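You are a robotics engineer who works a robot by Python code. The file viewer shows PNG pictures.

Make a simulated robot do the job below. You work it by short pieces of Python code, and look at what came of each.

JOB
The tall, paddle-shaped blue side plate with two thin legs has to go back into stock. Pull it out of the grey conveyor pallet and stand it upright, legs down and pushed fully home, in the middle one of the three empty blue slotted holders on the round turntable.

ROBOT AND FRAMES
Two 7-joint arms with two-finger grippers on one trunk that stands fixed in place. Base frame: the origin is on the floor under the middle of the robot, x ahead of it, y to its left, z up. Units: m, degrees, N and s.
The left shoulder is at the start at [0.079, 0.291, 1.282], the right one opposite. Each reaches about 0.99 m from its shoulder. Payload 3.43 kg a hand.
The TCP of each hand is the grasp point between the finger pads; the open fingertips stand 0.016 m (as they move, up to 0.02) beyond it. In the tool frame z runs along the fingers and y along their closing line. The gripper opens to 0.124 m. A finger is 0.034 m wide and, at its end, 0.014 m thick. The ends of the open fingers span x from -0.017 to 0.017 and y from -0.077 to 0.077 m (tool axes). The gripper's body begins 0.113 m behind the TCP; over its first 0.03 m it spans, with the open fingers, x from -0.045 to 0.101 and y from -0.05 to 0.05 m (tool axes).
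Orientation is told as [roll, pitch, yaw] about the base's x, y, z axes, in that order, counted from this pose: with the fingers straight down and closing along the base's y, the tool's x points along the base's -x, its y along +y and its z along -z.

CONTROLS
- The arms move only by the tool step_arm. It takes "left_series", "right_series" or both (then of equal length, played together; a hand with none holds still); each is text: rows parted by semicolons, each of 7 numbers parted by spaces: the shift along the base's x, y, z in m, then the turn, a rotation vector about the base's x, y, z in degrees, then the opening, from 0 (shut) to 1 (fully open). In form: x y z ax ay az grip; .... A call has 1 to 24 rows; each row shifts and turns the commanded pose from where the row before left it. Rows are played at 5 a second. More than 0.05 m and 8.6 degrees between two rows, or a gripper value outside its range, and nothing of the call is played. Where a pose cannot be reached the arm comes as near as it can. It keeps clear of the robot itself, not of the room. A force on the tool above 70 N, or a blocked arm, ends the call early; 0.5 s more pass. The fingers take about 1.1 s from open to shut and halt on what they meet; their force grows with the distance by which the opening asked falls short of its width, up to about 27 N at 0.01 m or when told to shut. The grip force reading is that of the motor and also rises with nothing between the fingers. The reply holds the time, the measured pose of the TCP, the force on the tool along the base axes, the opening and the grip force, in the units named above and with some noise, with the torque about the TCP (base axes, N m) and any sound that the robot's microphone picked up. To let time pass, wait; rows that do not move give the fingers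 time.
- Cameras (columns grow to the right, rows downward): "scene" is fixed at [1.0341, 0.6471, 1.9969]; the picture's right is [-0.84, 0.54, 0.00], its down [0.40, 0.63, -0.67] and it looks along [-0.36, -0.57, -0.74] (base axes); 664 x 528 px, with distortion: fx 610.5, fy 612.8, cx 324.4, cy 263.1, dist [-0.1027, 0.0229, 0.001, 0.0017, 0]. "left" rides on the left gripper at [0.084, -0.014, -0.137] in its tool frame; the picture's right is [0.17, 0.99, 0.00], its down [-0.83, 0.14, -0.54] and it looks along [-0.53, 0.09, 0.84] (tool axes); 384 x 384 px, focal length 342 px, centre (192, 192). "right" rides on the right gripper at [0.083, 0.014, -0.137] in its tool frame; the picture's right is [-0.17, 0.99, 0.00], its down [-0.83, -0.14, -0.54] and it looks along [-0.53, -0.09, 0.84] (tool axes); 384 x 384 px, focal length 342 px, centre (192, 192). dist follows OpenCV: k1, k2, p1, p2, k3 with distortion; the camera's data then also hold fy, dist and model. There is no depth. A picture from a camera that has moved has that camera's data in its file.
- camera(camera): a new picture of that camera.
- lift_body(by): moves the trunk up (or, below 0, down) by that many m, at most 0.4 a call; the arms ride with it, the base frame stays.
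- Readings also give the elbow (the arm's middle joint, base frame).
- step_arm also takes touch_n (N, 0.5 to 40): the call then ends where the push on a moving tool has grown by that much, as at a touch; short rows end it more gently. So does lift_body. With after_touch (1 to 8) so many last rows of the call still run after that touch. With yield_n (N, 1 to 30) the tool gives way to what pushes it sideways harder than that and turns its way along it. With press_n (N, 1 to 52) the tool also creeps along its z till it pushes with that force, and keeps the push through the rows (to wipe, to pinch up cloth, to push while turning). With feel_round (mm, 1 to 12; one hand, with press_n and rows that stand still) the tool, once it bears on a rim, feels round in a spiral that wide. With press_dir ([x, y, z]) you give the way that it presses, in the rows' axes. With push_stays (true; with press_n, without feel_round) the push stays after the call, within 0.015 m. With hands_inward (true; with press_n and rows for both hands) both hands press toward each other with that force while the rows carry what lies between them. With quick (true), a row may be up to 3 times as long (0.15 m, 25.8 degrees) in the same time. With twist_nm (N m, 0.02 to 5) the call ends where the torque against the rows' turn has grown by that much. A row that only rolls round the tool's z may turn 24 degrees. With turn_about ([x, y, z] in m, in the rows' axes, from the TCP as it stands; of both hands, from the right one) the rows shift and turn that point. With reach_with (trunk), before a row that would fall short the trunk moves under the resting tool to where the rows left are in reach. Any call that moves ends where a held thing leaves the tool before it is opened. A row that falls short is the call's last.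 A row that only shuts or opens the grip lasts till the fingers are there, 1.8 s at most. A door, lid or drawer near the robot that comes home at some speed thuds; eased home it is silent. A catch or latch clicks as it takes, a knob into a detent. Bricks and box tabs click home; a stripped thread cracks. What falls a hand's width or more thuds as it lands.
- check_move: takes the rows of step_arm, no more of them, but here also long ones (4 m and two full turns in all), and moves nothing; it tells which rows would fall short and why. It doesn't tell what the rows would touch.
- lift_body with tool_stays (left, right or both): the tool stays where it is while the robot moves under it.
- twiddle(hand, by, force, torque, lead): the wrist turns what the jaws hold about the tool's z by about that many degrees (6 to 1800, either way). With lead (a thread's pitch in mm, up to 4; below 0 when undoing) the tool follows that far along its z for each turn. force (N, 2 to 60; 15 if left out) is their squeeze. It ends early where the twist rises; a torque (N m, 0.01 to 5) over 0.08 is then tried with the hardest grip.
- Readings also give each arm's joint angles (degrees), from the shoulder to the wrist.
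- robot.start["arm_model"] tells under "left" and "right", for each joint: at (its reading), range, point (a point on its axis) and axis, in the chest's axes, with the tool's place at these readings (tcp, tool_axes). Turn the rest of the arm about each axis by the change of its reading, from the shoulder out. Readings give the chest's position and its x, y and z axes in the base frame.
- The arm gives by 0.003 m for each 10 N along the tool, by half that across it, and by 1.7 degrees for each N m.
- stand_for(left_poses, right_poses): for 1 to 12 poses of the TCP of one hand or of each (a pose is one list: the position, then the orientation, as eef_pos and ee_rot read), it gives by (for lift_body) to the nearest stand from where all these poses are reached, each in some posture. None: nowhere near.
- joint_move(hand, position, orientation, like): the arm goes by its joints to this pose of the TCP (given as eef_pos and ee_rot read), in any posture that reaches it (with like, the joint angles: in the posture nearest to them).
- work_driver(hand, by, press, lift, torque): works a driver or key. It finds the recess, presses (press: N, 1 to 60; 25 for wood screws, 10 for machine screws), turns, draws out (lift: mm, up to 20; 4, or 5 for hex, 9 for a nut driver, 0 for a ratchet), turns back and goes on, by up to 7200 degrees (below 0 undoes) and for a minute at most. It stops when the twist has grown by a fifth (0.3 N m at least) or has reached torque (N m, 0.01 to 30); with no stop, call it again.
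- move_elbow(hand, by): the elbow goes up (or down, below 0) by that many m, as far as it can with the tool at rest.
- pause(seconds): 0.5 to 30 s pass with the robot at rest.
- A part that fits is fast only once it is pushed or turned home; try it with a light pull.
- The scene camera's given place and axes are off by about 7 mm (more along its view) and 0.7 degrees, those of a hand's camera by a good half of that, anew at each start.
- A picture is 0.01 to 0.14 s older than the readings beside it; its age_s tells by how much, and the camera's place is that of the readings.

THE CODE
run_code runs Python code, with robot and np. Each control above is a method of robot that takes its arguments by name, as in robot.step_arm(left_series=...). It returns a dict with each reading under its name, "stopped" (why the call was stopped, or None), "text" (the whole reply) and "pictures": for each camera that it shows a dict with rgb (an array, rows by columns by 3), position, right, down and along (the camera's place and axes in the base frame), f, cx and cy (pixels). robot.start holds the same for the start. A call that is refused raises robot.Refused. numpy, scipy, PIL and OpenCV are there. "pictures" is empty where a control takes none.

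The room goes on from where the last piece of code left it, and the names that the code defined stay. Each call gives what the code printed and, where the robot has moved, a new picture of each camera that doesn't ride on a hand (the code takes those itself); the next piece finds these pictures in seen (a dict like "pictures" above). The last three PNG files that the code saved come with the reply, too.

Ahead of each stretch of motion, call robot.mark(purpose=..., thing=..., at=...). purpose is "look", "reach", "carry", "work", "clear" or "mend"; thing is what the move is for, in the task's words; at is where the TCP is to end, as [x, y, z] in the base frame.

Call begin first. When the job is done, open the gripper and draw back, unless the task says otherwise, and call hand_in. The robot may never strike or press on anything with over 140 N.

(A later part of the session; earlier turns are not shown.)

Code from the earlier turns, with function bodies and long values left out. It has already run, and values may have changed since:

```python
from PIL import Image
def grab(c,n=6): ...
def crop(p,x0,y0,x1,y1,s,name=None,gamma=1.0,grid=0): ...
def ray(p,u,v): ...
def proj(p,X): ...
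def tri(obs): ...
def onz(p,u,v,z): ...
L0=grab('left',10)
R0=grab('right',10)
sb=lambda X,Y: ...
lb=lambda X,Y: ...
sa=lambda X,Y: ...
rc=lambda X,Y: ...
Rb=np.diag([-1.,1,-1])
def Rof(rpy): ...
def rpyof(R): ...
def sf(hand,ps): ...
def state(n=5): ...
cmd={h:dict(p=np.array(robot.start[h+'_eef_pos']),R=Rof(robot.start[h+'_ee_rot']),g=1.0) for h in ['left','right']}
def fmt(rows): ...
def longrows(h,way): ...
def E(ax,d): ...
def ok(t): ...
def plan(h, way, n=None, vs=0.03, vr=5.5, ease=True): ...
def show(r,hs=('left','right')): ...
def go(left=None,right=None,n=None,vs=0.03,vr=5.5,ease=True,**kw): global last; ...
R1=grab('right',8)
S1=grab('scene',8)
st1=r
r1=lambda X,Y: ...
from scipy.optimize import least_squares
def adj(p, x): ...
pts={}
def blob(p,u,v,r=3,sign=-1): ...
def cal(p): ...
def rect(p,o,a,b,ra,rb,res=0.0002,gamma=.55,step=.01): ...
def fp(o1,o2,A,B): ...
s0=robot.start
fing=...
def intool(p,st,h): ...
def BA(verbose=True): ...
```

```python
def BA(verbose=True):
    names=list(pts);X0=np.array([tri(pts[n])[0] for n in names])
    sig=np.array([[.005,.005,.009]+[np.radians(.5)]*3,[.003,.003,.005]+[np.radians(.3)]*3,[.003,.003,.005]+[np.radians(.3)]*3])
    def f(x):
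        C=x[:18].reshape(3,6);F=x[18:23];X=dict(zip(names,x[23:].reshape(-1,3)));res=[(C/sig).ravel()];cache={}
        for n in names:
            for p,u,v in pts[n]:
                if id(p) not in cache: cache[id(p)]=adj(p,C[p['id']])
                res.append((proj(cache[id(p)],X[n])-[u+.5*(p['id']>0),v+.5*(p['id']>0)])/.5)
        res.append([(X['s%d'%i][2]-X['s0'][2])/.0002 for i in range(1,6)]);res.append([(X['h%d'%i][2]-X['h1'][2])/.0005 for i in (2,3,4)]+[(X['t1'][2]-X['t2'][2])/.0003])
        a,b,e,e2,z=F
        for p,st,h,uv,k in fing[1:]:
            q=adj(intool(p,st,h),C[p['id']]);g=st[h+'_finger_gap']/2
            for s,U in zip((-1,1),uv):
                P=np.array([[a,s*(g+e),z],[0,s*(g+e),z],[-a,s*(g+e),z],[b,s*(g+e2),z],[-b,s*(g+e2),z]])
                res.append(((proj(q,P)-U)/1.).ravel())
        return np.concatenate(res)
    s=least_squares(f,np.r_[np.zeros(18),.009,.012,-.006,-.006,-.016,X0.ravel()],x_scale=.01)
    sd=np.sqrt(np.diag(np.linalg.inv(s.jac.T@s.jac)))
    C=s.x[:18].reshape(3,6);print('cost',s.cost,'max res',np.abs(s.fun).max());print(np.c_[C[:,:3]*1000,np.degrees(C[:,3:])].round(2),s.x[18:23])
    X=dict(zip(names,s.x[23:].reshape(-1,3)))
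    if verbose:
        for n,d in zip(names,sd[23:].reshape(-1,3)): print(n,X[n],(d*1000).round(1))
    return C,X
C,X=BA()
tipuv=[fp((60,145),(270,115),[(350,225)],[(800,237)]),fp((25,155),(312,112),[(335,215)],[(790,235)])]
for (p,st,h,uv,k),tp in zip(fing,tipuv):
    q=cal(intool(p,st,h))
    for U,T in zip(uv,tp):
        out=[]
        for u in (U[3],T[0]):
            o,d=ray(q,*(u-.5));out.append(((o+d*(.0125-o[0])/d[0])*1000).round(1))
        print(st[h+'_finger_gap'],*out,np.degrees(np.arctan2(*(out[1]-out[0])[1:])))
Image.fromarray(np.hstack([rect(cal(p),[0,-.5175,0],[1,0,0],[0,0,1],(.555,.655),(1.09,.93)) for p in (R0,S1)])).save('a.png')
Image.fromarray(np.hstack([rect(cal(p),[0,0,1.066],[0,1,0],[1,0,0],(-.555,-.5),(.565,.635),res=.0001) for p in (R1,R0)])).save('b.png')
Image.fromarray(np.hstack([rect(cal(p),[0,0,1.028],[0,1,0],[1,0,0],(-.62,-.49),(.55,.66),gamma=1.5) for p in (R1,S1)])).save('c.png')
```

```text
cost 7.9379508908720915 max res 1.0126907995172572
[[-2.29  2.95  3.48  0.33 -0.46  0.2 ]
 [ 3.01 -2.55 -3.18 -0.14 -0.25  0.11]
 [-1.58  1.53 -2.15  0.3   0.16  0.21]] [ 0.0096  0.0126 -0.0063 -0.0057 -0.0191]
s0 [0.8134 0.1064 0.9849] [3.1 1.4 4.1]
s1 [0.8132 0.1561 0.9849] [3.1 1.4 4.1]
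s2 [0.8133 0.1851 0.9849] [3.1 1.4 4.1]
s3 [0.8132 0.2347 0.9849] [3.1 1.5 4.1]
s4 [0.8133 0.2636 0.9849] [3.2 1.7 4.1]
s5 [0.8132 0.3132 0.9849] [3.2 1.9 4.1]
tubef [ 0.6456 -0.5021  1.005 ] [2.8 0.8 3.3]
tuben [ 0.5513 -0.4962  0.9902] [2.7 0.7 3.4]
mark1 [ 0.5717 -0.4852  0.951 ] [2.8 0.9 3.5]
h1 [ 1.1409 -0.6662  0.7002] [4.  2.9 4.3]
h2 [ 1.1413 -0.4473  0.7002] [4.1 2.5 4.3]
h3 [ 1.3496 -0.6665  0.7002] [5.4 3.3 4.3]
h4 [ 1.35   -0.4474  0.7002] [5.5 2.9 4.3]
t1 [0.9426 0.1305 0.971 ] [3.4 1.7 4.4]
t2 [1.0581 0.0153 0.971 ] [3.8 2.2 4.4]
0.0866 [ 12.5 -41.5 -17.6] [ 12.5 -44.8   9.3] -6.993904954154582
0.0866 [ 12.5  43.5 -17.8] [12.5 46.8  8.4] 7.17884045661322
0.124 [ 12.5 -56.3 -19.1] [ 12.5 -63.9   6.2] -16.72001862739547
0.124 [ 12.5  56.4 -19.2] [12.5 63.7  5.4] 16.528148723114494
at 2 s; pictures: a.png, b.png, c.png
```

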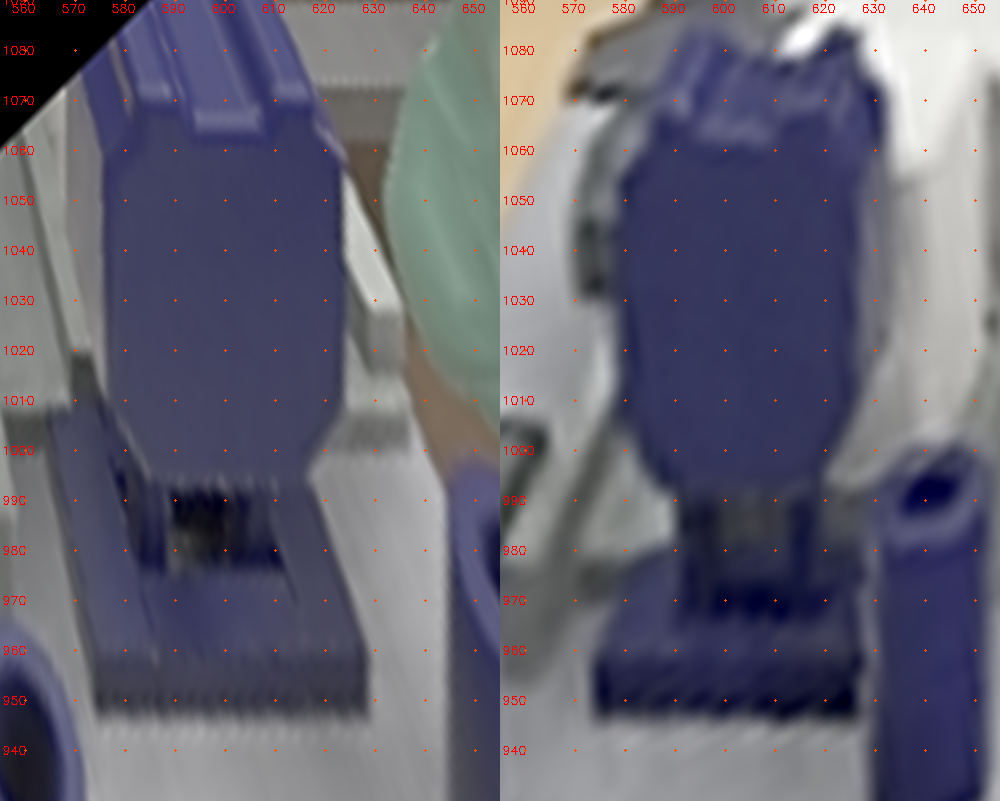

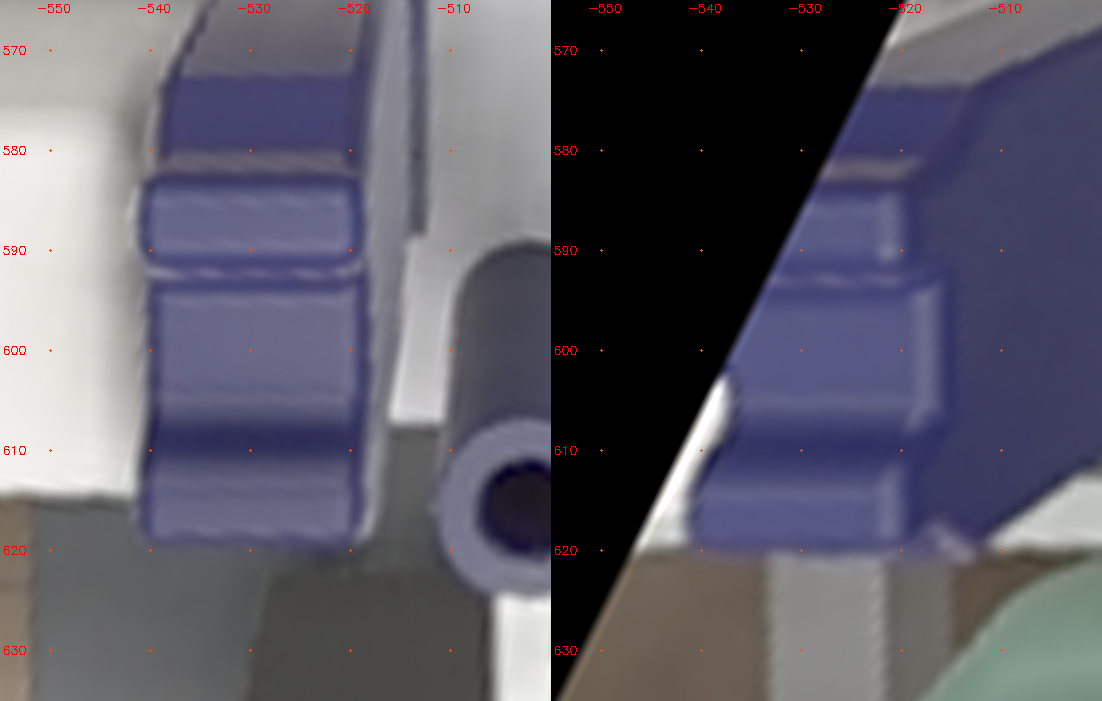

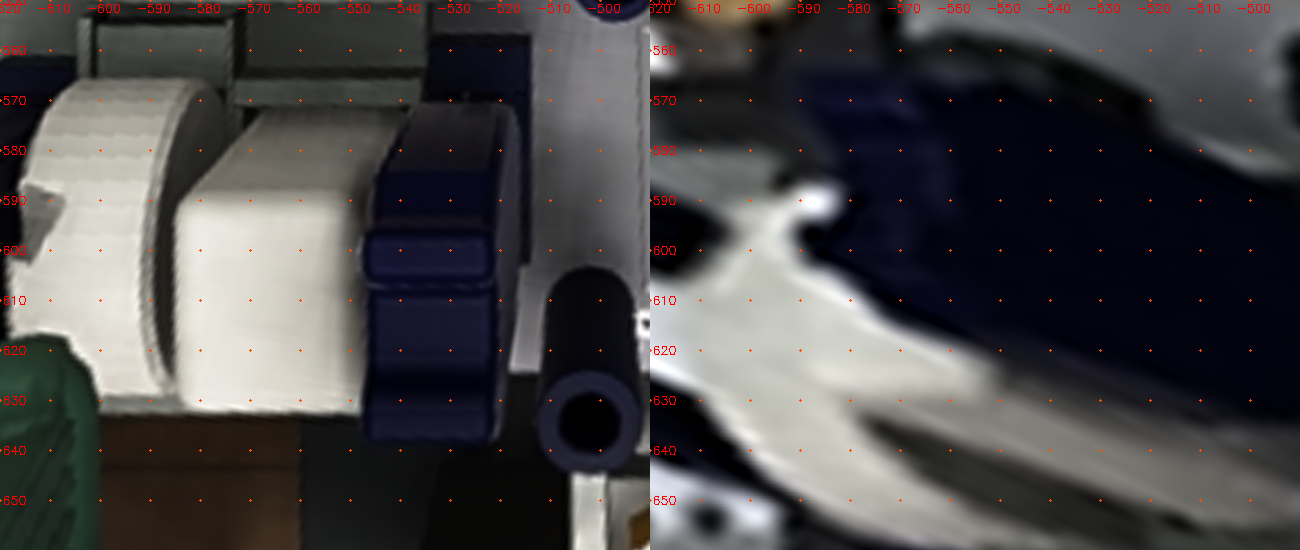

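```python
robot.mark(purpose='reach',thing='blue side plate',at=[0.601,-0.530,1.060])
r=go(right=[([0.601,-0.530,1.098],Rof([0,0,0]),0.37)],vs=0.02)
R2=grab('right',8);R2['id']=2;S2=grab('scene',8);S2['id']=0;st2=r
crop(R2,90,60,300,300,4,'a.png',0.65,10)
crop(S2,180,100,270,210,9,'b.png',0.6,10)
Image.fromarray(np.hstack([rect(cal(p),[0,0,1.066],[0,1,0],[1,0,0],(-.555,-.5),(.565,.635),res=.0001) for p in (R1,R2)])).save('c.png')
```

```text
t 3.6 stopped None
left pos [0.5762, 0.1338, 1.1926] rot [0.0, 0.0, -0.1] F [-1.0, 0.6, 0.1] T [0.01, -0.01, -0.04] gap 0.1241 gf 0.1 q [156.2, 13.5, -109.8, 85.6, -83.7, 37.2, 157.8]
right pos [0.5997, -0.531, 1.097] rot [0.0, 0.4, 0.2] F [-0.6, -0.4, -0.5] T [-0.05, 0.01, 0.01] gap 0.0461 gf 0.0 q [-17.4, 139.1, 29.0, 79.4, -68.4, 36.5, 117.6]
["right joints allow a turn about the tool's z of: [60.0, -300.0]", 'trunk travel left (down, up): [-0.438, 0.153]', 'chest position: [0.0615, -0.0006, 1.2916]']
at 4 s; pictures: scene, a.png, b.png, c.png
```

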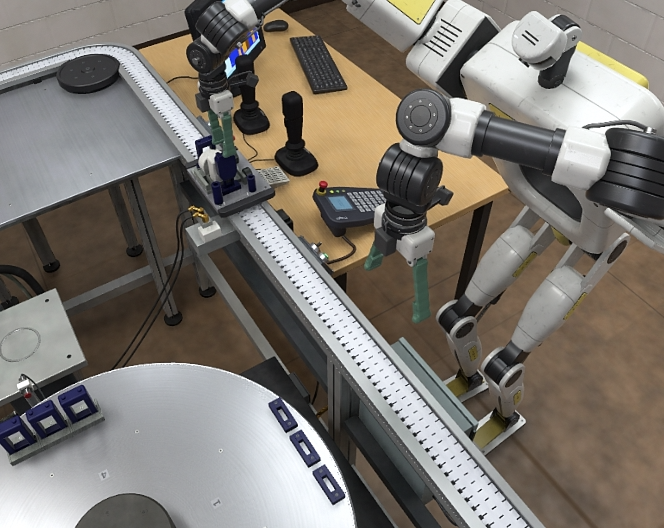

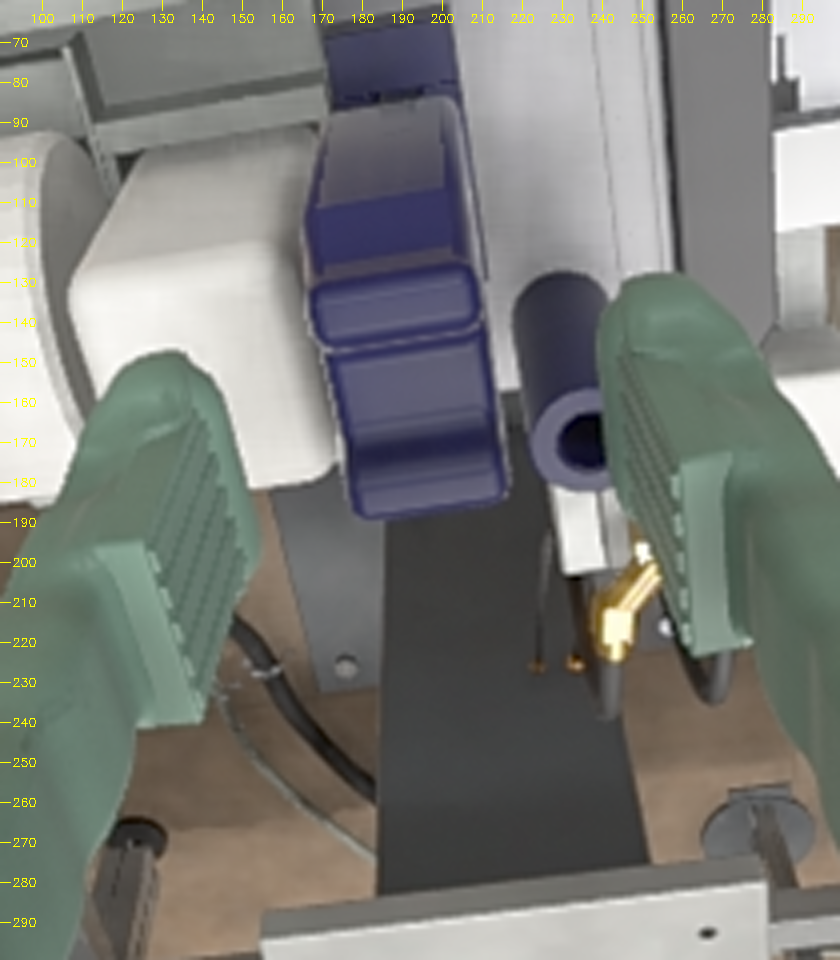

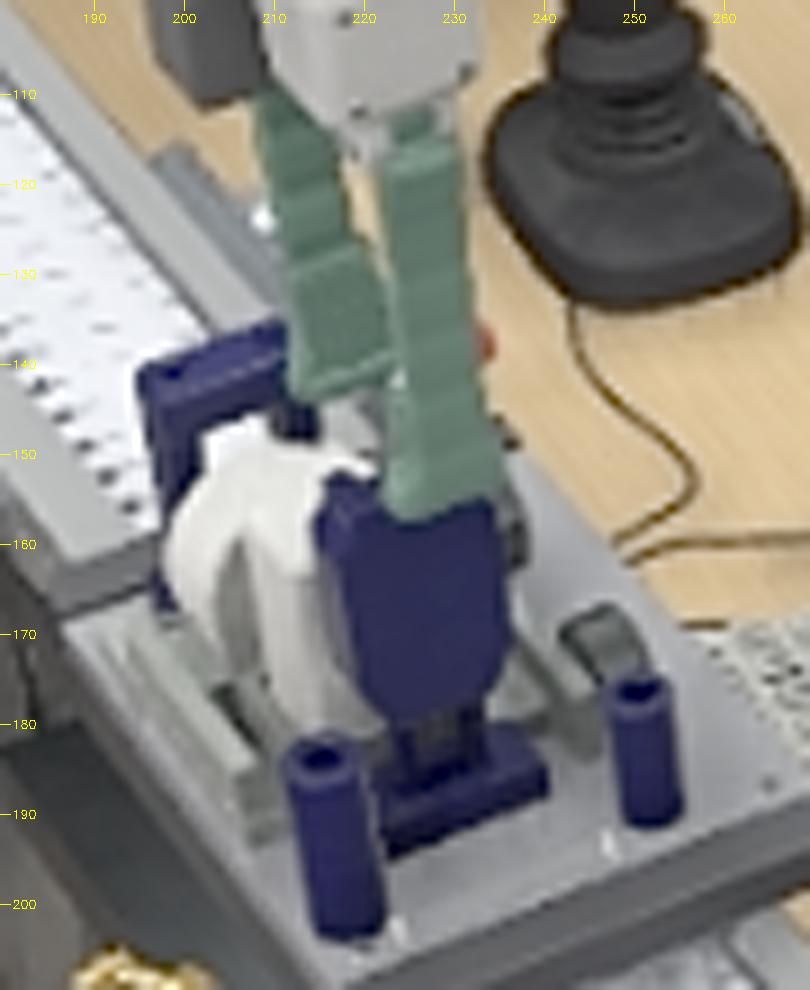

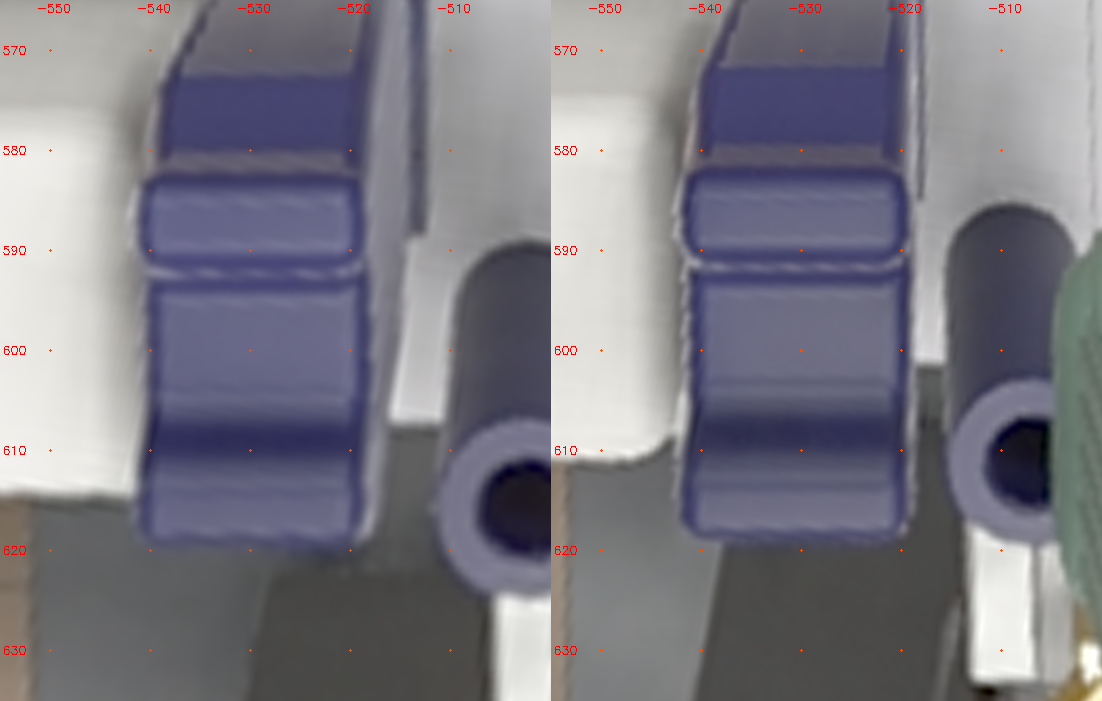

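```python
q=cal(intool(R2,st2,'right'));print(q['position'])
for XY,x in [((148,543),.0126),((680,459),.0126),((202,722),-.0126),((694,654),-.0126),((188,415),.0126),((622,350),.0126)]:
    o,d=ray(q,90+XY[0]/4-.5,60+XY[1]/4-.5);P=o+d*(x-o[0])/d[0];print((P*1000).round(1), Rof(st2['right_ee_rot'])@P+st2['right_eef_pos'])
```

```text
[ 0.0837  0.0135 -0.1384]
[ 12.6 -25.4 -19.5] [ 0.5873 -0.5565  1.1166]
[ 12.6  29.6 -18.6] [ 0.5871 -0.5014  1.1157]
[-12.6 -26.2 -18.4] [ 0.6125 -0.5572  1.1153]
[-12.6  29.6 -18.3] [ 0.6123 -0.5014  1.1152]
[ 12.6 -25.    8.9] [ 0.5871 -0.5561  1.0882]
[12.6 27.4  8.1] [ 0.5869 -0.5036  1.089 ]
at 4 s; pictures: none, as the robot has not moved
```

```python
robot.mark(purpose='reach',thing='blue side plate',at=[0.6015,-0.531,1.060])
r=go(right=[([0.6015,-0.531,1.060],Rof([0,0,0]),0.33)],n=4,touch_n=8)
if not r['stopped']:
    r=robot.step_arm(right_series='0 0 0 0 0 0 0; 0 0 0 0 0 0 0');cmd['right']['g']=0;show(r,['right'])
R3=grab('right',8);R3['id']=2;S3=grab('scene',8);S3['id']=0;st3=r
crop(R3,90,40,300,280,4,'a.png',0.65,10)
crop(S3,180,100,270,210,9,'b.png',0.6,10)
```

```text
t 5.5 stopped None
left pos [0.5762, 0.1337, 1.1926] rot [0.0, 0.0, -0.1] F [0.3, 0.6, 0.7] T [0.01, 0.0, 0.0] gap 0.1241 gf 0.1 q [156.2, 13.5, -109.8, 85.6, -83.7, 37.2, 157.7]
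right pos [0.6019, -0.5318, 1.0599] rot [0.0, 0.4, 0.2] F [-0.1, -0.4, -0.2] T [-0.02, 0.02, 0.02] gap 0.0402 gf 0.0 q [-20.9, 137.5, 29.7, 80.8, -65.1, 33.2, 119.7]
["right joints allow a turn about the tool's z of: [60.0, -300.0]", 'trunk travel left (down, up): [-0.438, 0.153]', 'chest position: [0.0616, -0.0007, 1.2915]']
t 6.5 stopped None
right pos [0.6018, -0.5318, 1.0597] rot [0.0, 0.4, 0.2] F [-0.3, 0.1, -0.3] T [0.01, 0.04, 0.03] gap 0.0241 gf 26.5 q [-20.9, 137.5, 29.7, 80.8, -65.1, 33.2, 119.7]
["right joints allow a turn about the tool's z of: [60.0, -300.0]", 'trunk travel left (down, up): [-0.438, 0.153]', 'chest position: [0.0616, -0.0006, 1.2915]']
at 7 s; pictures: scene, a.png, b.png
```

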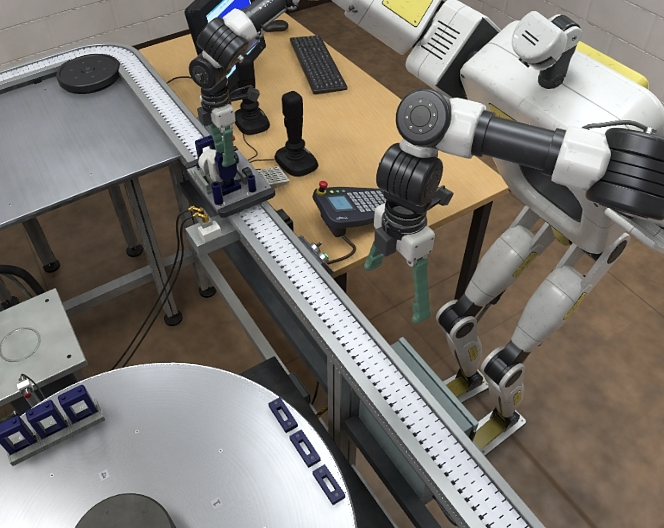

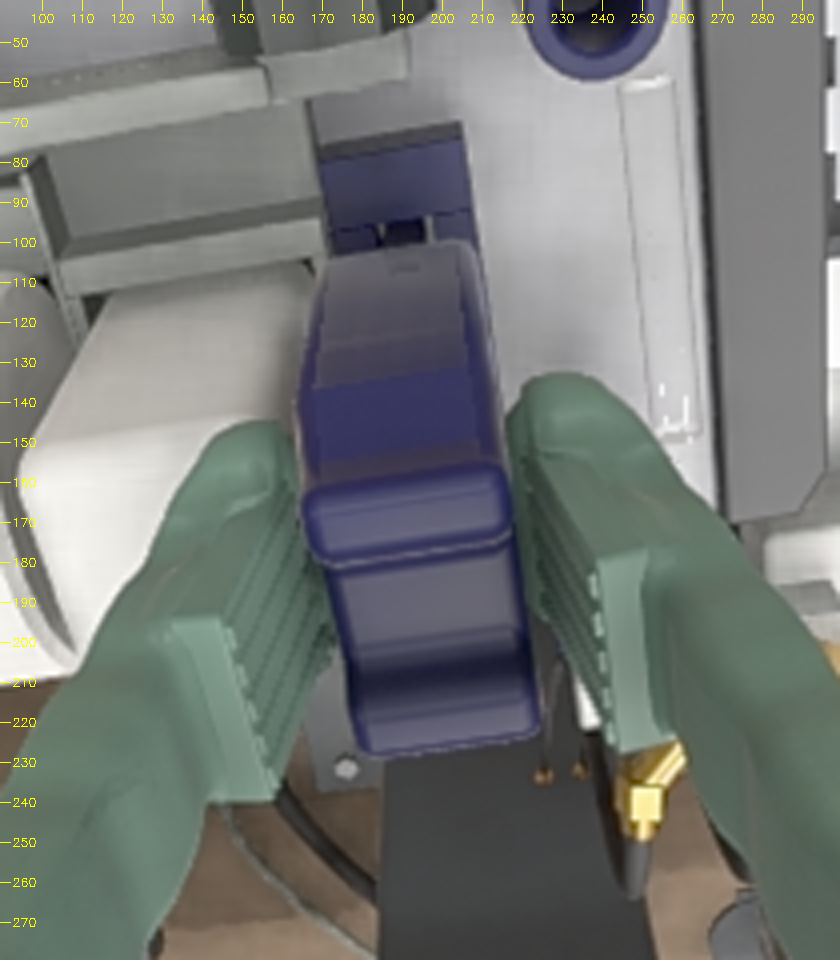

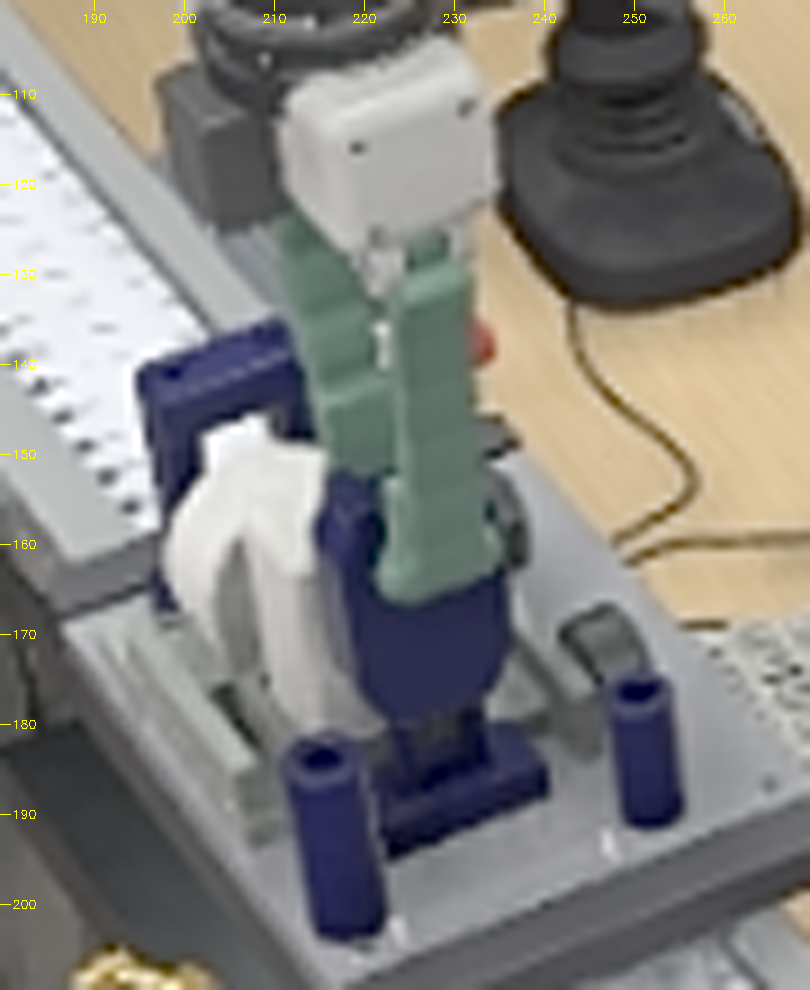

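```python
robot.mark(purpose='work',thing='blue side plate',at=[0.6015,-0.531,1.085])
r=go(right=[([0.6015,-0.531,1.085],Rof([0,0,0]),0)],n=5,ease=False,touch_n=35)
R4=grab('right',8);R4['id']=2;S4=grab('scene',8);S4['id']=0;st4=r
crop(R4,90,40,300,280,4,'a.png',0.65,10)
crop(S4,180,100,270,210,9,'b.png',0.6,10)
```

```text
t 7.9 stopped None
left pos [0.5761, 0.1338, 1.1926] rot [0.0, 0.0, -0.1] F [-1.0, -0.5, -0.6] T [0.04, -0.03, 0.02] gap 0.1241 gf 0.2 q [156.2, 13.5, -109.8, 85.6, -83.7, 37.2, 157.7]
right pos [0.6001, -0.5321, 1.0841] rot [-0.1, 0.3, 0.1] F [-0.4, -0.7, -1.0] T [-0.01, 0.02, 0.01] gap 0.0241 gf 26.7 q [-18.5, 138.5, 29.2, 80.0, -67.2, 35.3, 118.4]
["right joints allow a turn about the tool's z of: [60.0, -300.0]", 'trunk travel left (down, up): [-0.438, 0.153]', 'chest position: [0.0615, -0.0005, 1.2916]']
at 8 s; pictures: scene, a.png, b.png
```

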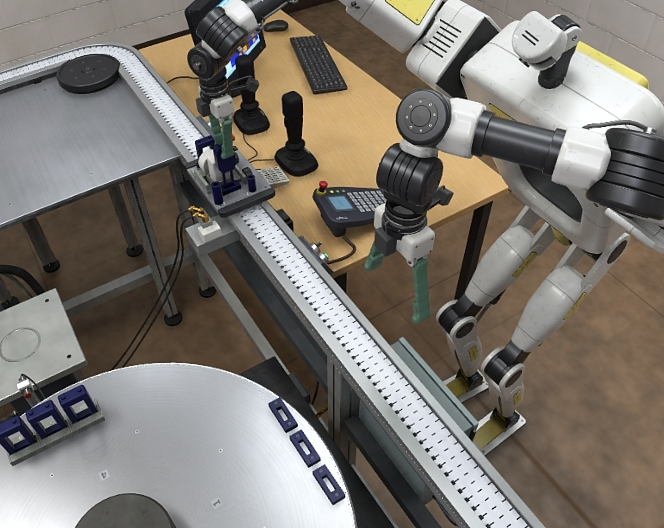

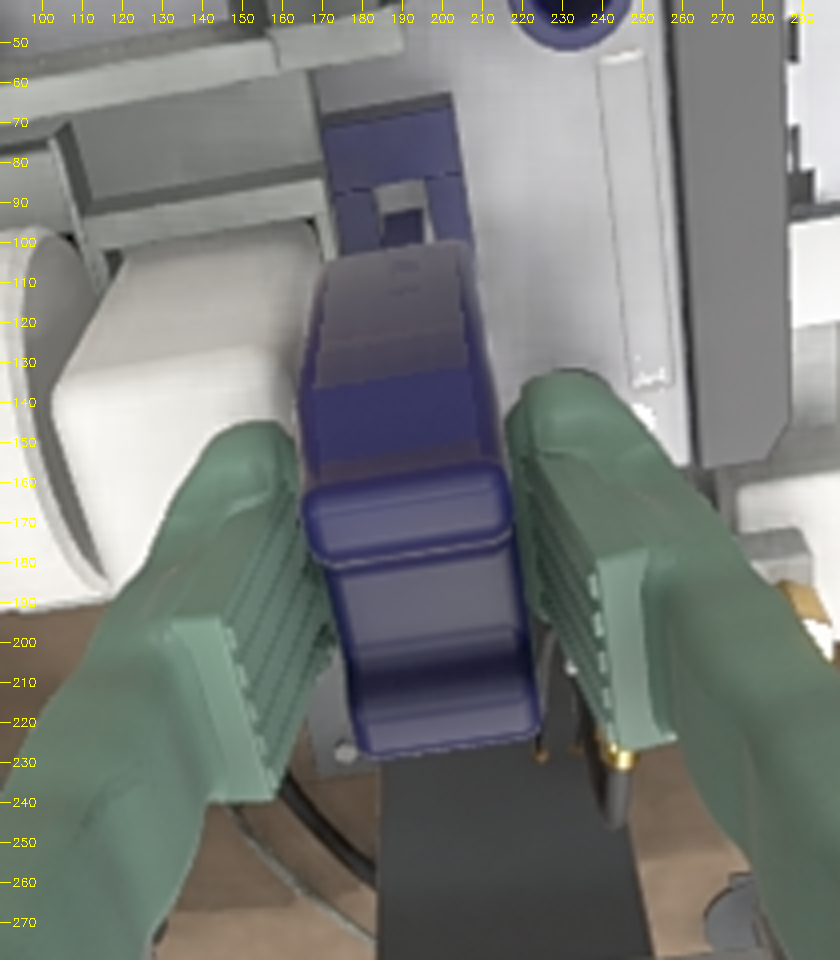

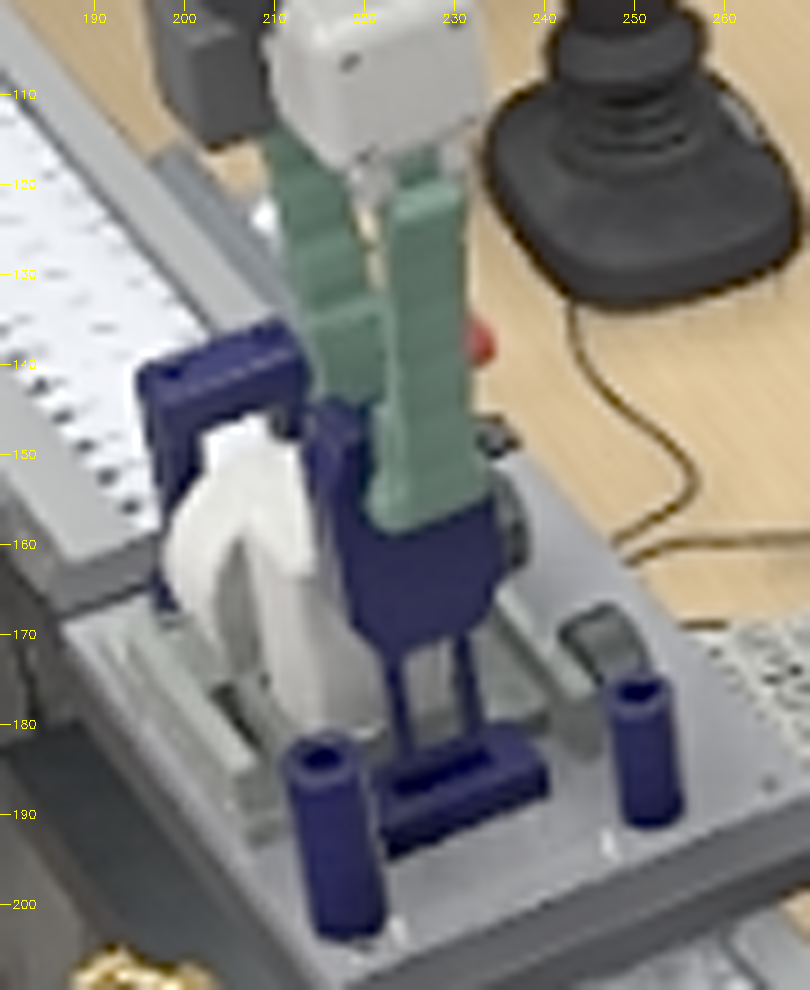

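```python
TH=50
def hand_over(pos,ph,ro,pi=0):
    W=E('z',ph)@E('x',ro)@E('y',pi);RR=W@Rof([0,0,0]);RL=W@Rof([0,-TH,-90])
    c=np.array(pos)+W@[-0.001,0.001,-0.033];pl=c-0.010*RL[:,2]
    return W,RR,RL,pl
for pos,ph,ro,pi in [((0.6,-0.2,1.17),0,22,0),((0.6,-0.17,1.17),0,27,0),((0.6,-0.2,1.17),15,22,-15),((0.6,-0.2,1.17),30,20,-25),((0.6,-0.15,1.17),30,22,-25),((0.62,-0.17,1.17),25,22,-20),((0.62,-0.15,1.17),40,22,-25)]:
    W,RR,RL,pl=hand_over(pos,ph,ro,pi)
    a=longrows('right',[([0.6015,-0.525,1.15],[0,0,0],0),(pos,rpyof(RR),0),(pos,rpyof(RR),0),(pos-0.08*RR[:,2],rpyof(RR),.4),(pos-0.08*RR[:,2]+[0,-.1,0],rpyof(RR),.4),(pos-0.08*RR[:,2]+[0,-.1,0],rpyof(RR),.4)])
    b=longrows('left',[(cmd['left']['p'],[0,0,0],1),(pl-0.07*RL[:,2],rpyof(RL),.65),(pl,rpyof(RL),.65),(pl,rpyof(RL),.4),([0.806,0.21,1.1],[0,-TH,0],.4),([0.806,0.21,1.045],[0,-TH,0],.4)])
    print(pos,ph,ro,pi,rpyof(RR),rpyof(RL),robot.check_move(left_series=fmt(b),right_series=fmt(a))['text'])
```

```text
(0.6, -0.2, 1.17) 0 22 0 [22.  0.  0.] [ -0. -28. -90.] left hand would fall short: row 3 (row 3: the arm would meet the robot's body; short by 0.055 m and 0.0 degrees; another posture of the arm reaches the last pose; with reach_with the robot looks for a place from which the rows are in reach)
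(0.6, -0.17, 1.17) 0 27 0 [27.  0.  0.] [  0. -23. -90.] left hand would fall short: row 3 (row 3: the arm would meet the robot's body; short by 0.047 m and 0.0 degrees; another posture of the arm reaches the last pose; with reach_with the robot looks for a place from which the rows are in reach)
(0.6, -0.2, 1.17) 15 22 -15 [ 22.6985 -13.8849   9.2681] [ 15.5457 -26.4406 -87.793 ] every row is in reach
(0.6, -0.2, 1.17) 30 20 -25 [ 21.8802 -23.399   20.9384] [ 26.1339 -25.6299 -81.0434] every row is in reach
(0.6, -0.15, 1.17) 30 22 -25 [ 24.027  -23.0693  20.0914] [ 25.3494 -23.7612 -80.7156] every row is in reach
(0.62, -0.17, 1.17) 25 22 -20 [ 23.2656 -18.4886  17.2358] [ 20.5257 -25.2543 -81.8394] every row is in reach
(0.62, -0.15, 1.17) 40 22 -25 [ 24.027  -23.0693  30.0914] [ 25.3494 -23.7612 -70.7156] every row is in reach
at 8 s; pictures: scene
```

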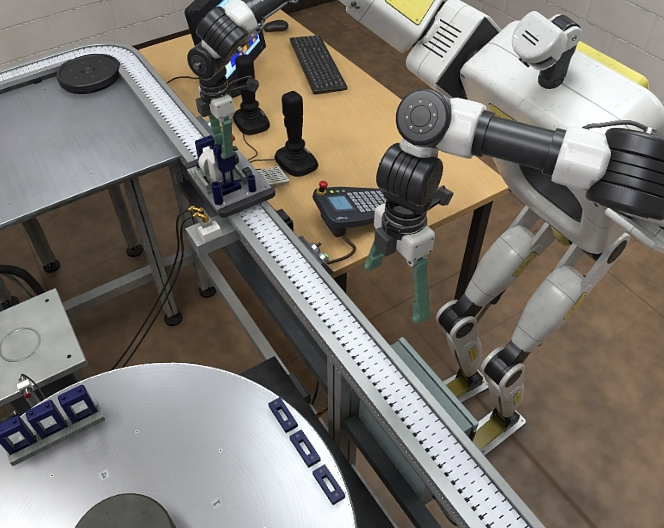

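```python
HP=np.array([0.62,-0.15,1.17])
for TH in [42,46,50]:
    W,RR,RL,pl=hand_over(HP,38,22,-25)
    a=longrows('right',[([0.6015,-0.525,1.15],[0,0,0],0),(HP,rpyof(RR),0),(HP,rpyof(RR),0),(HP,rpyof(RR),.4)])
    b=longrows('left',[(cmd['left']['p'],[0,0,0],1),(pl-0.07*RL[:,2],rpyof(RL),.65),(pl,rpyof(RL),.65),(pl,rpyof(RL),.4)])
    c=robot.check_move(left_series=fmt(b),right_series=fmt(a))['text'];print(TH,c)
if ok(c):
    robot.mark(purpose='carry',thing='blue side plate',at=HP.tolist())
    R00=Rof([0,0,0])
    r=go(right=[([0.6015,-0.529,1.12],R00,0),([0.602,-0.512,1.145],R00,0),([0.604,-0.47,1.162],R00,0),(HP,RR,0)],left=[(pl-0.07*RL[:,2],RL,0.65)],n=20)
    L5=grab('left',8);L5['id']=1;R5=grab('right',8);R5['id']=2;S5=grab('scene',8);S5['id']=0;st5=r
    crop(L5,0,0,384,384,3,'a.png',0.65,20)
    crop(R5,0,0,384,384,3,'b.png',0.65,20)
```

```text
42 left hand would fall short: row 2, 3, 4 (row 2: the arm would meet the robot's body; short by 0.077 m and 21.0 degrees; the last pose is in reach with the trunk moved by 0.15 m; with reach_with the robot looks for a place from which the rows are in reach)
46 every row is in reach
50 every row is in reach
t 12.4 stopped None
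left pos [0.5807, -0.1162, 1.2079] rot [25.4, -23.7, -72.5] F [-0.5, -0.8, -0.6] T [-0.01, 0.0, -0.01] gap 0.0801 gf 0.0 q [157.3, -4.6, -100.9, 93.2, -65.7, 4.3, 125.4]
right pos [0.6215, -0.1519, 1.1694] rot [24.2, -22.9, 28.0] F [0.3, -0.2, -0.2] T [-0.01, 0.02, -0.01] gap 0.0241 gf 26.4 q [-24.5, 142.7, 59.1, 99.2, -41.3, 33.5, 133.3]
["left joints allow a turn about the tool's z of: [60.0, -50.0]", "right joints allow a turn about the tool's z of: [40.0, -310.0]", 'trunk travel left (down, up): [-0.438, 0.153]', 'chest position: [0.0615, 0.0003, 1.2921]']
at 12 s; pictures: scene, a.png, b.png
```

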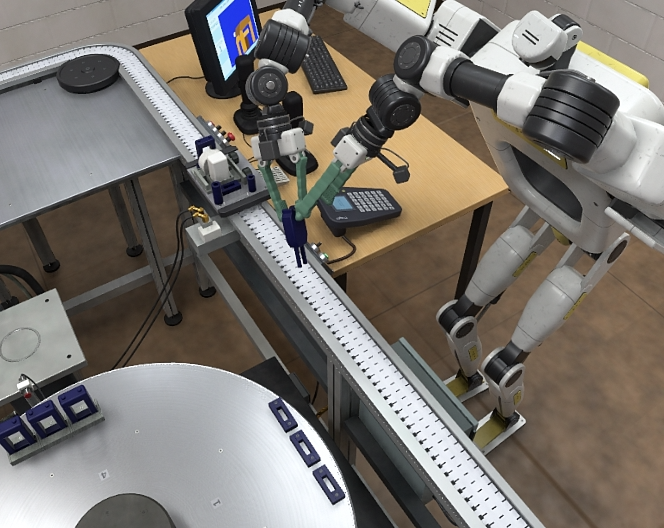

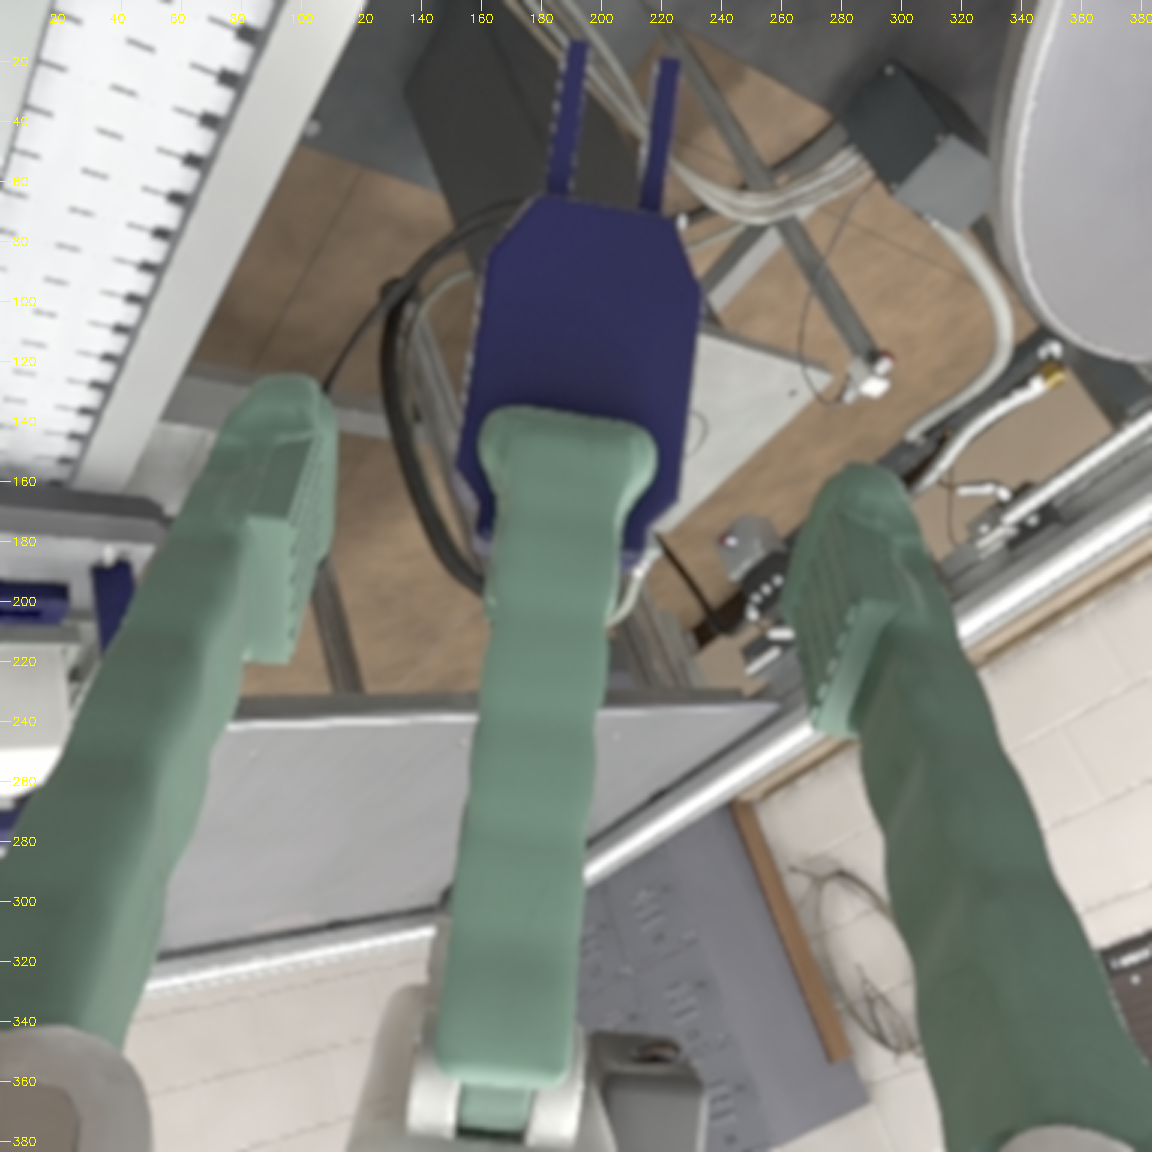

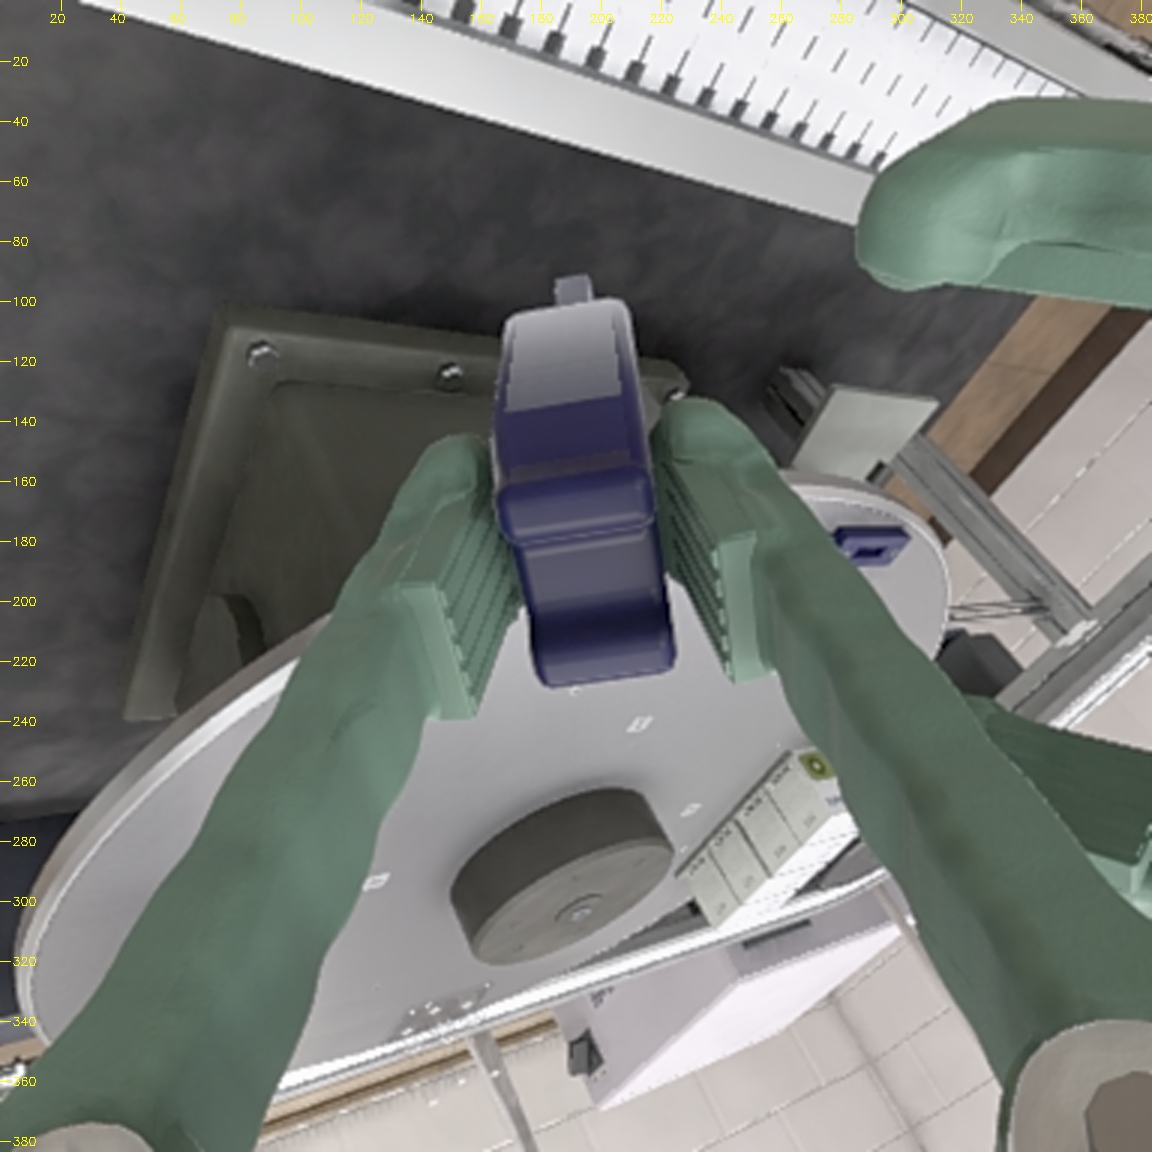

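```python
Wm=Rof(st5['right_ee_rot'])@Rb;Om=np.array(st5['right_eef_pos'])
ims=[rect(cal(L5),Om+Wm[:,1]*d,Wm[:,0],Wm[:,2],(-.04,.04),(.02,-.13),res=.00015) for d in (.013,.0045)]
ims.append(rect(cal(S5),Om+Wm[:,1]*.0045,Wm[:,0],Wm[:,2],(-.04,.04),(.02,-.13),res=.00015))
Image.fromarray(np.hstack(ims)).save('a.png')
Image.fromarray(np.hstack([crop(L5,60,120,130,230,9,None,.7,10),crop(L5,250,145,320,255,9,None,.7,10)])).save('b.png')
print('left tcp in plate frame',Wm.T@(st5['left_eef_pos']-Om), 'cmd',W.T@(cmd['left']['p']-HP))
print('rel rot',rpyof(Wm.T@Rof(st5['left_ee_rot'])))
q=cal(intool(L5,st5,'left'));print(q['position'])
for XY,x in [((291,520),.0126),((866,602),.0126),((290,663),-.0126),((812,730),-.0126)]:
    o,d=ray(q,XY[0]/3-.5,XY[1]/3-.5);P=o+d*(x-o[0])/d[0];print((P*1000).round(1), Wm.T@(Rof(st5['left_ee_rot'])@P+st5['left_eef_pos']-Om))
Image.fromarray(np.hstack([rect(cal(R5),Om+Wm[:,0]*d,Wm[:,1],Wm[:,2],(-.03,.03),(.02,-.13),res=.00015) for d in (-.0255,-.015)])).save('c.png')
```

```text
left tcp in plate frame [-0.0028  0.0638  0.0184] cmd [-0.001   0.0623  0.0184]
rel rot [  0.1424 -49.9979 -89.76  ]
[ 0.088  -0.0108 -0.1366]
[ 12.6 -38.7 -14.4] [-0.0415  0.0827  0.0179]
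[ 12.6  43.2 -14.8] [0.0403 0.0835 0.0184]
[-12.6 -38.6 -14.2] [-0.0414  0.0664  0.0371]
[-12.6  42.7 -14.2] [0.0399 0.0669 0.0373]
at 12 s; pictures: a.png, b.png, c.png
```

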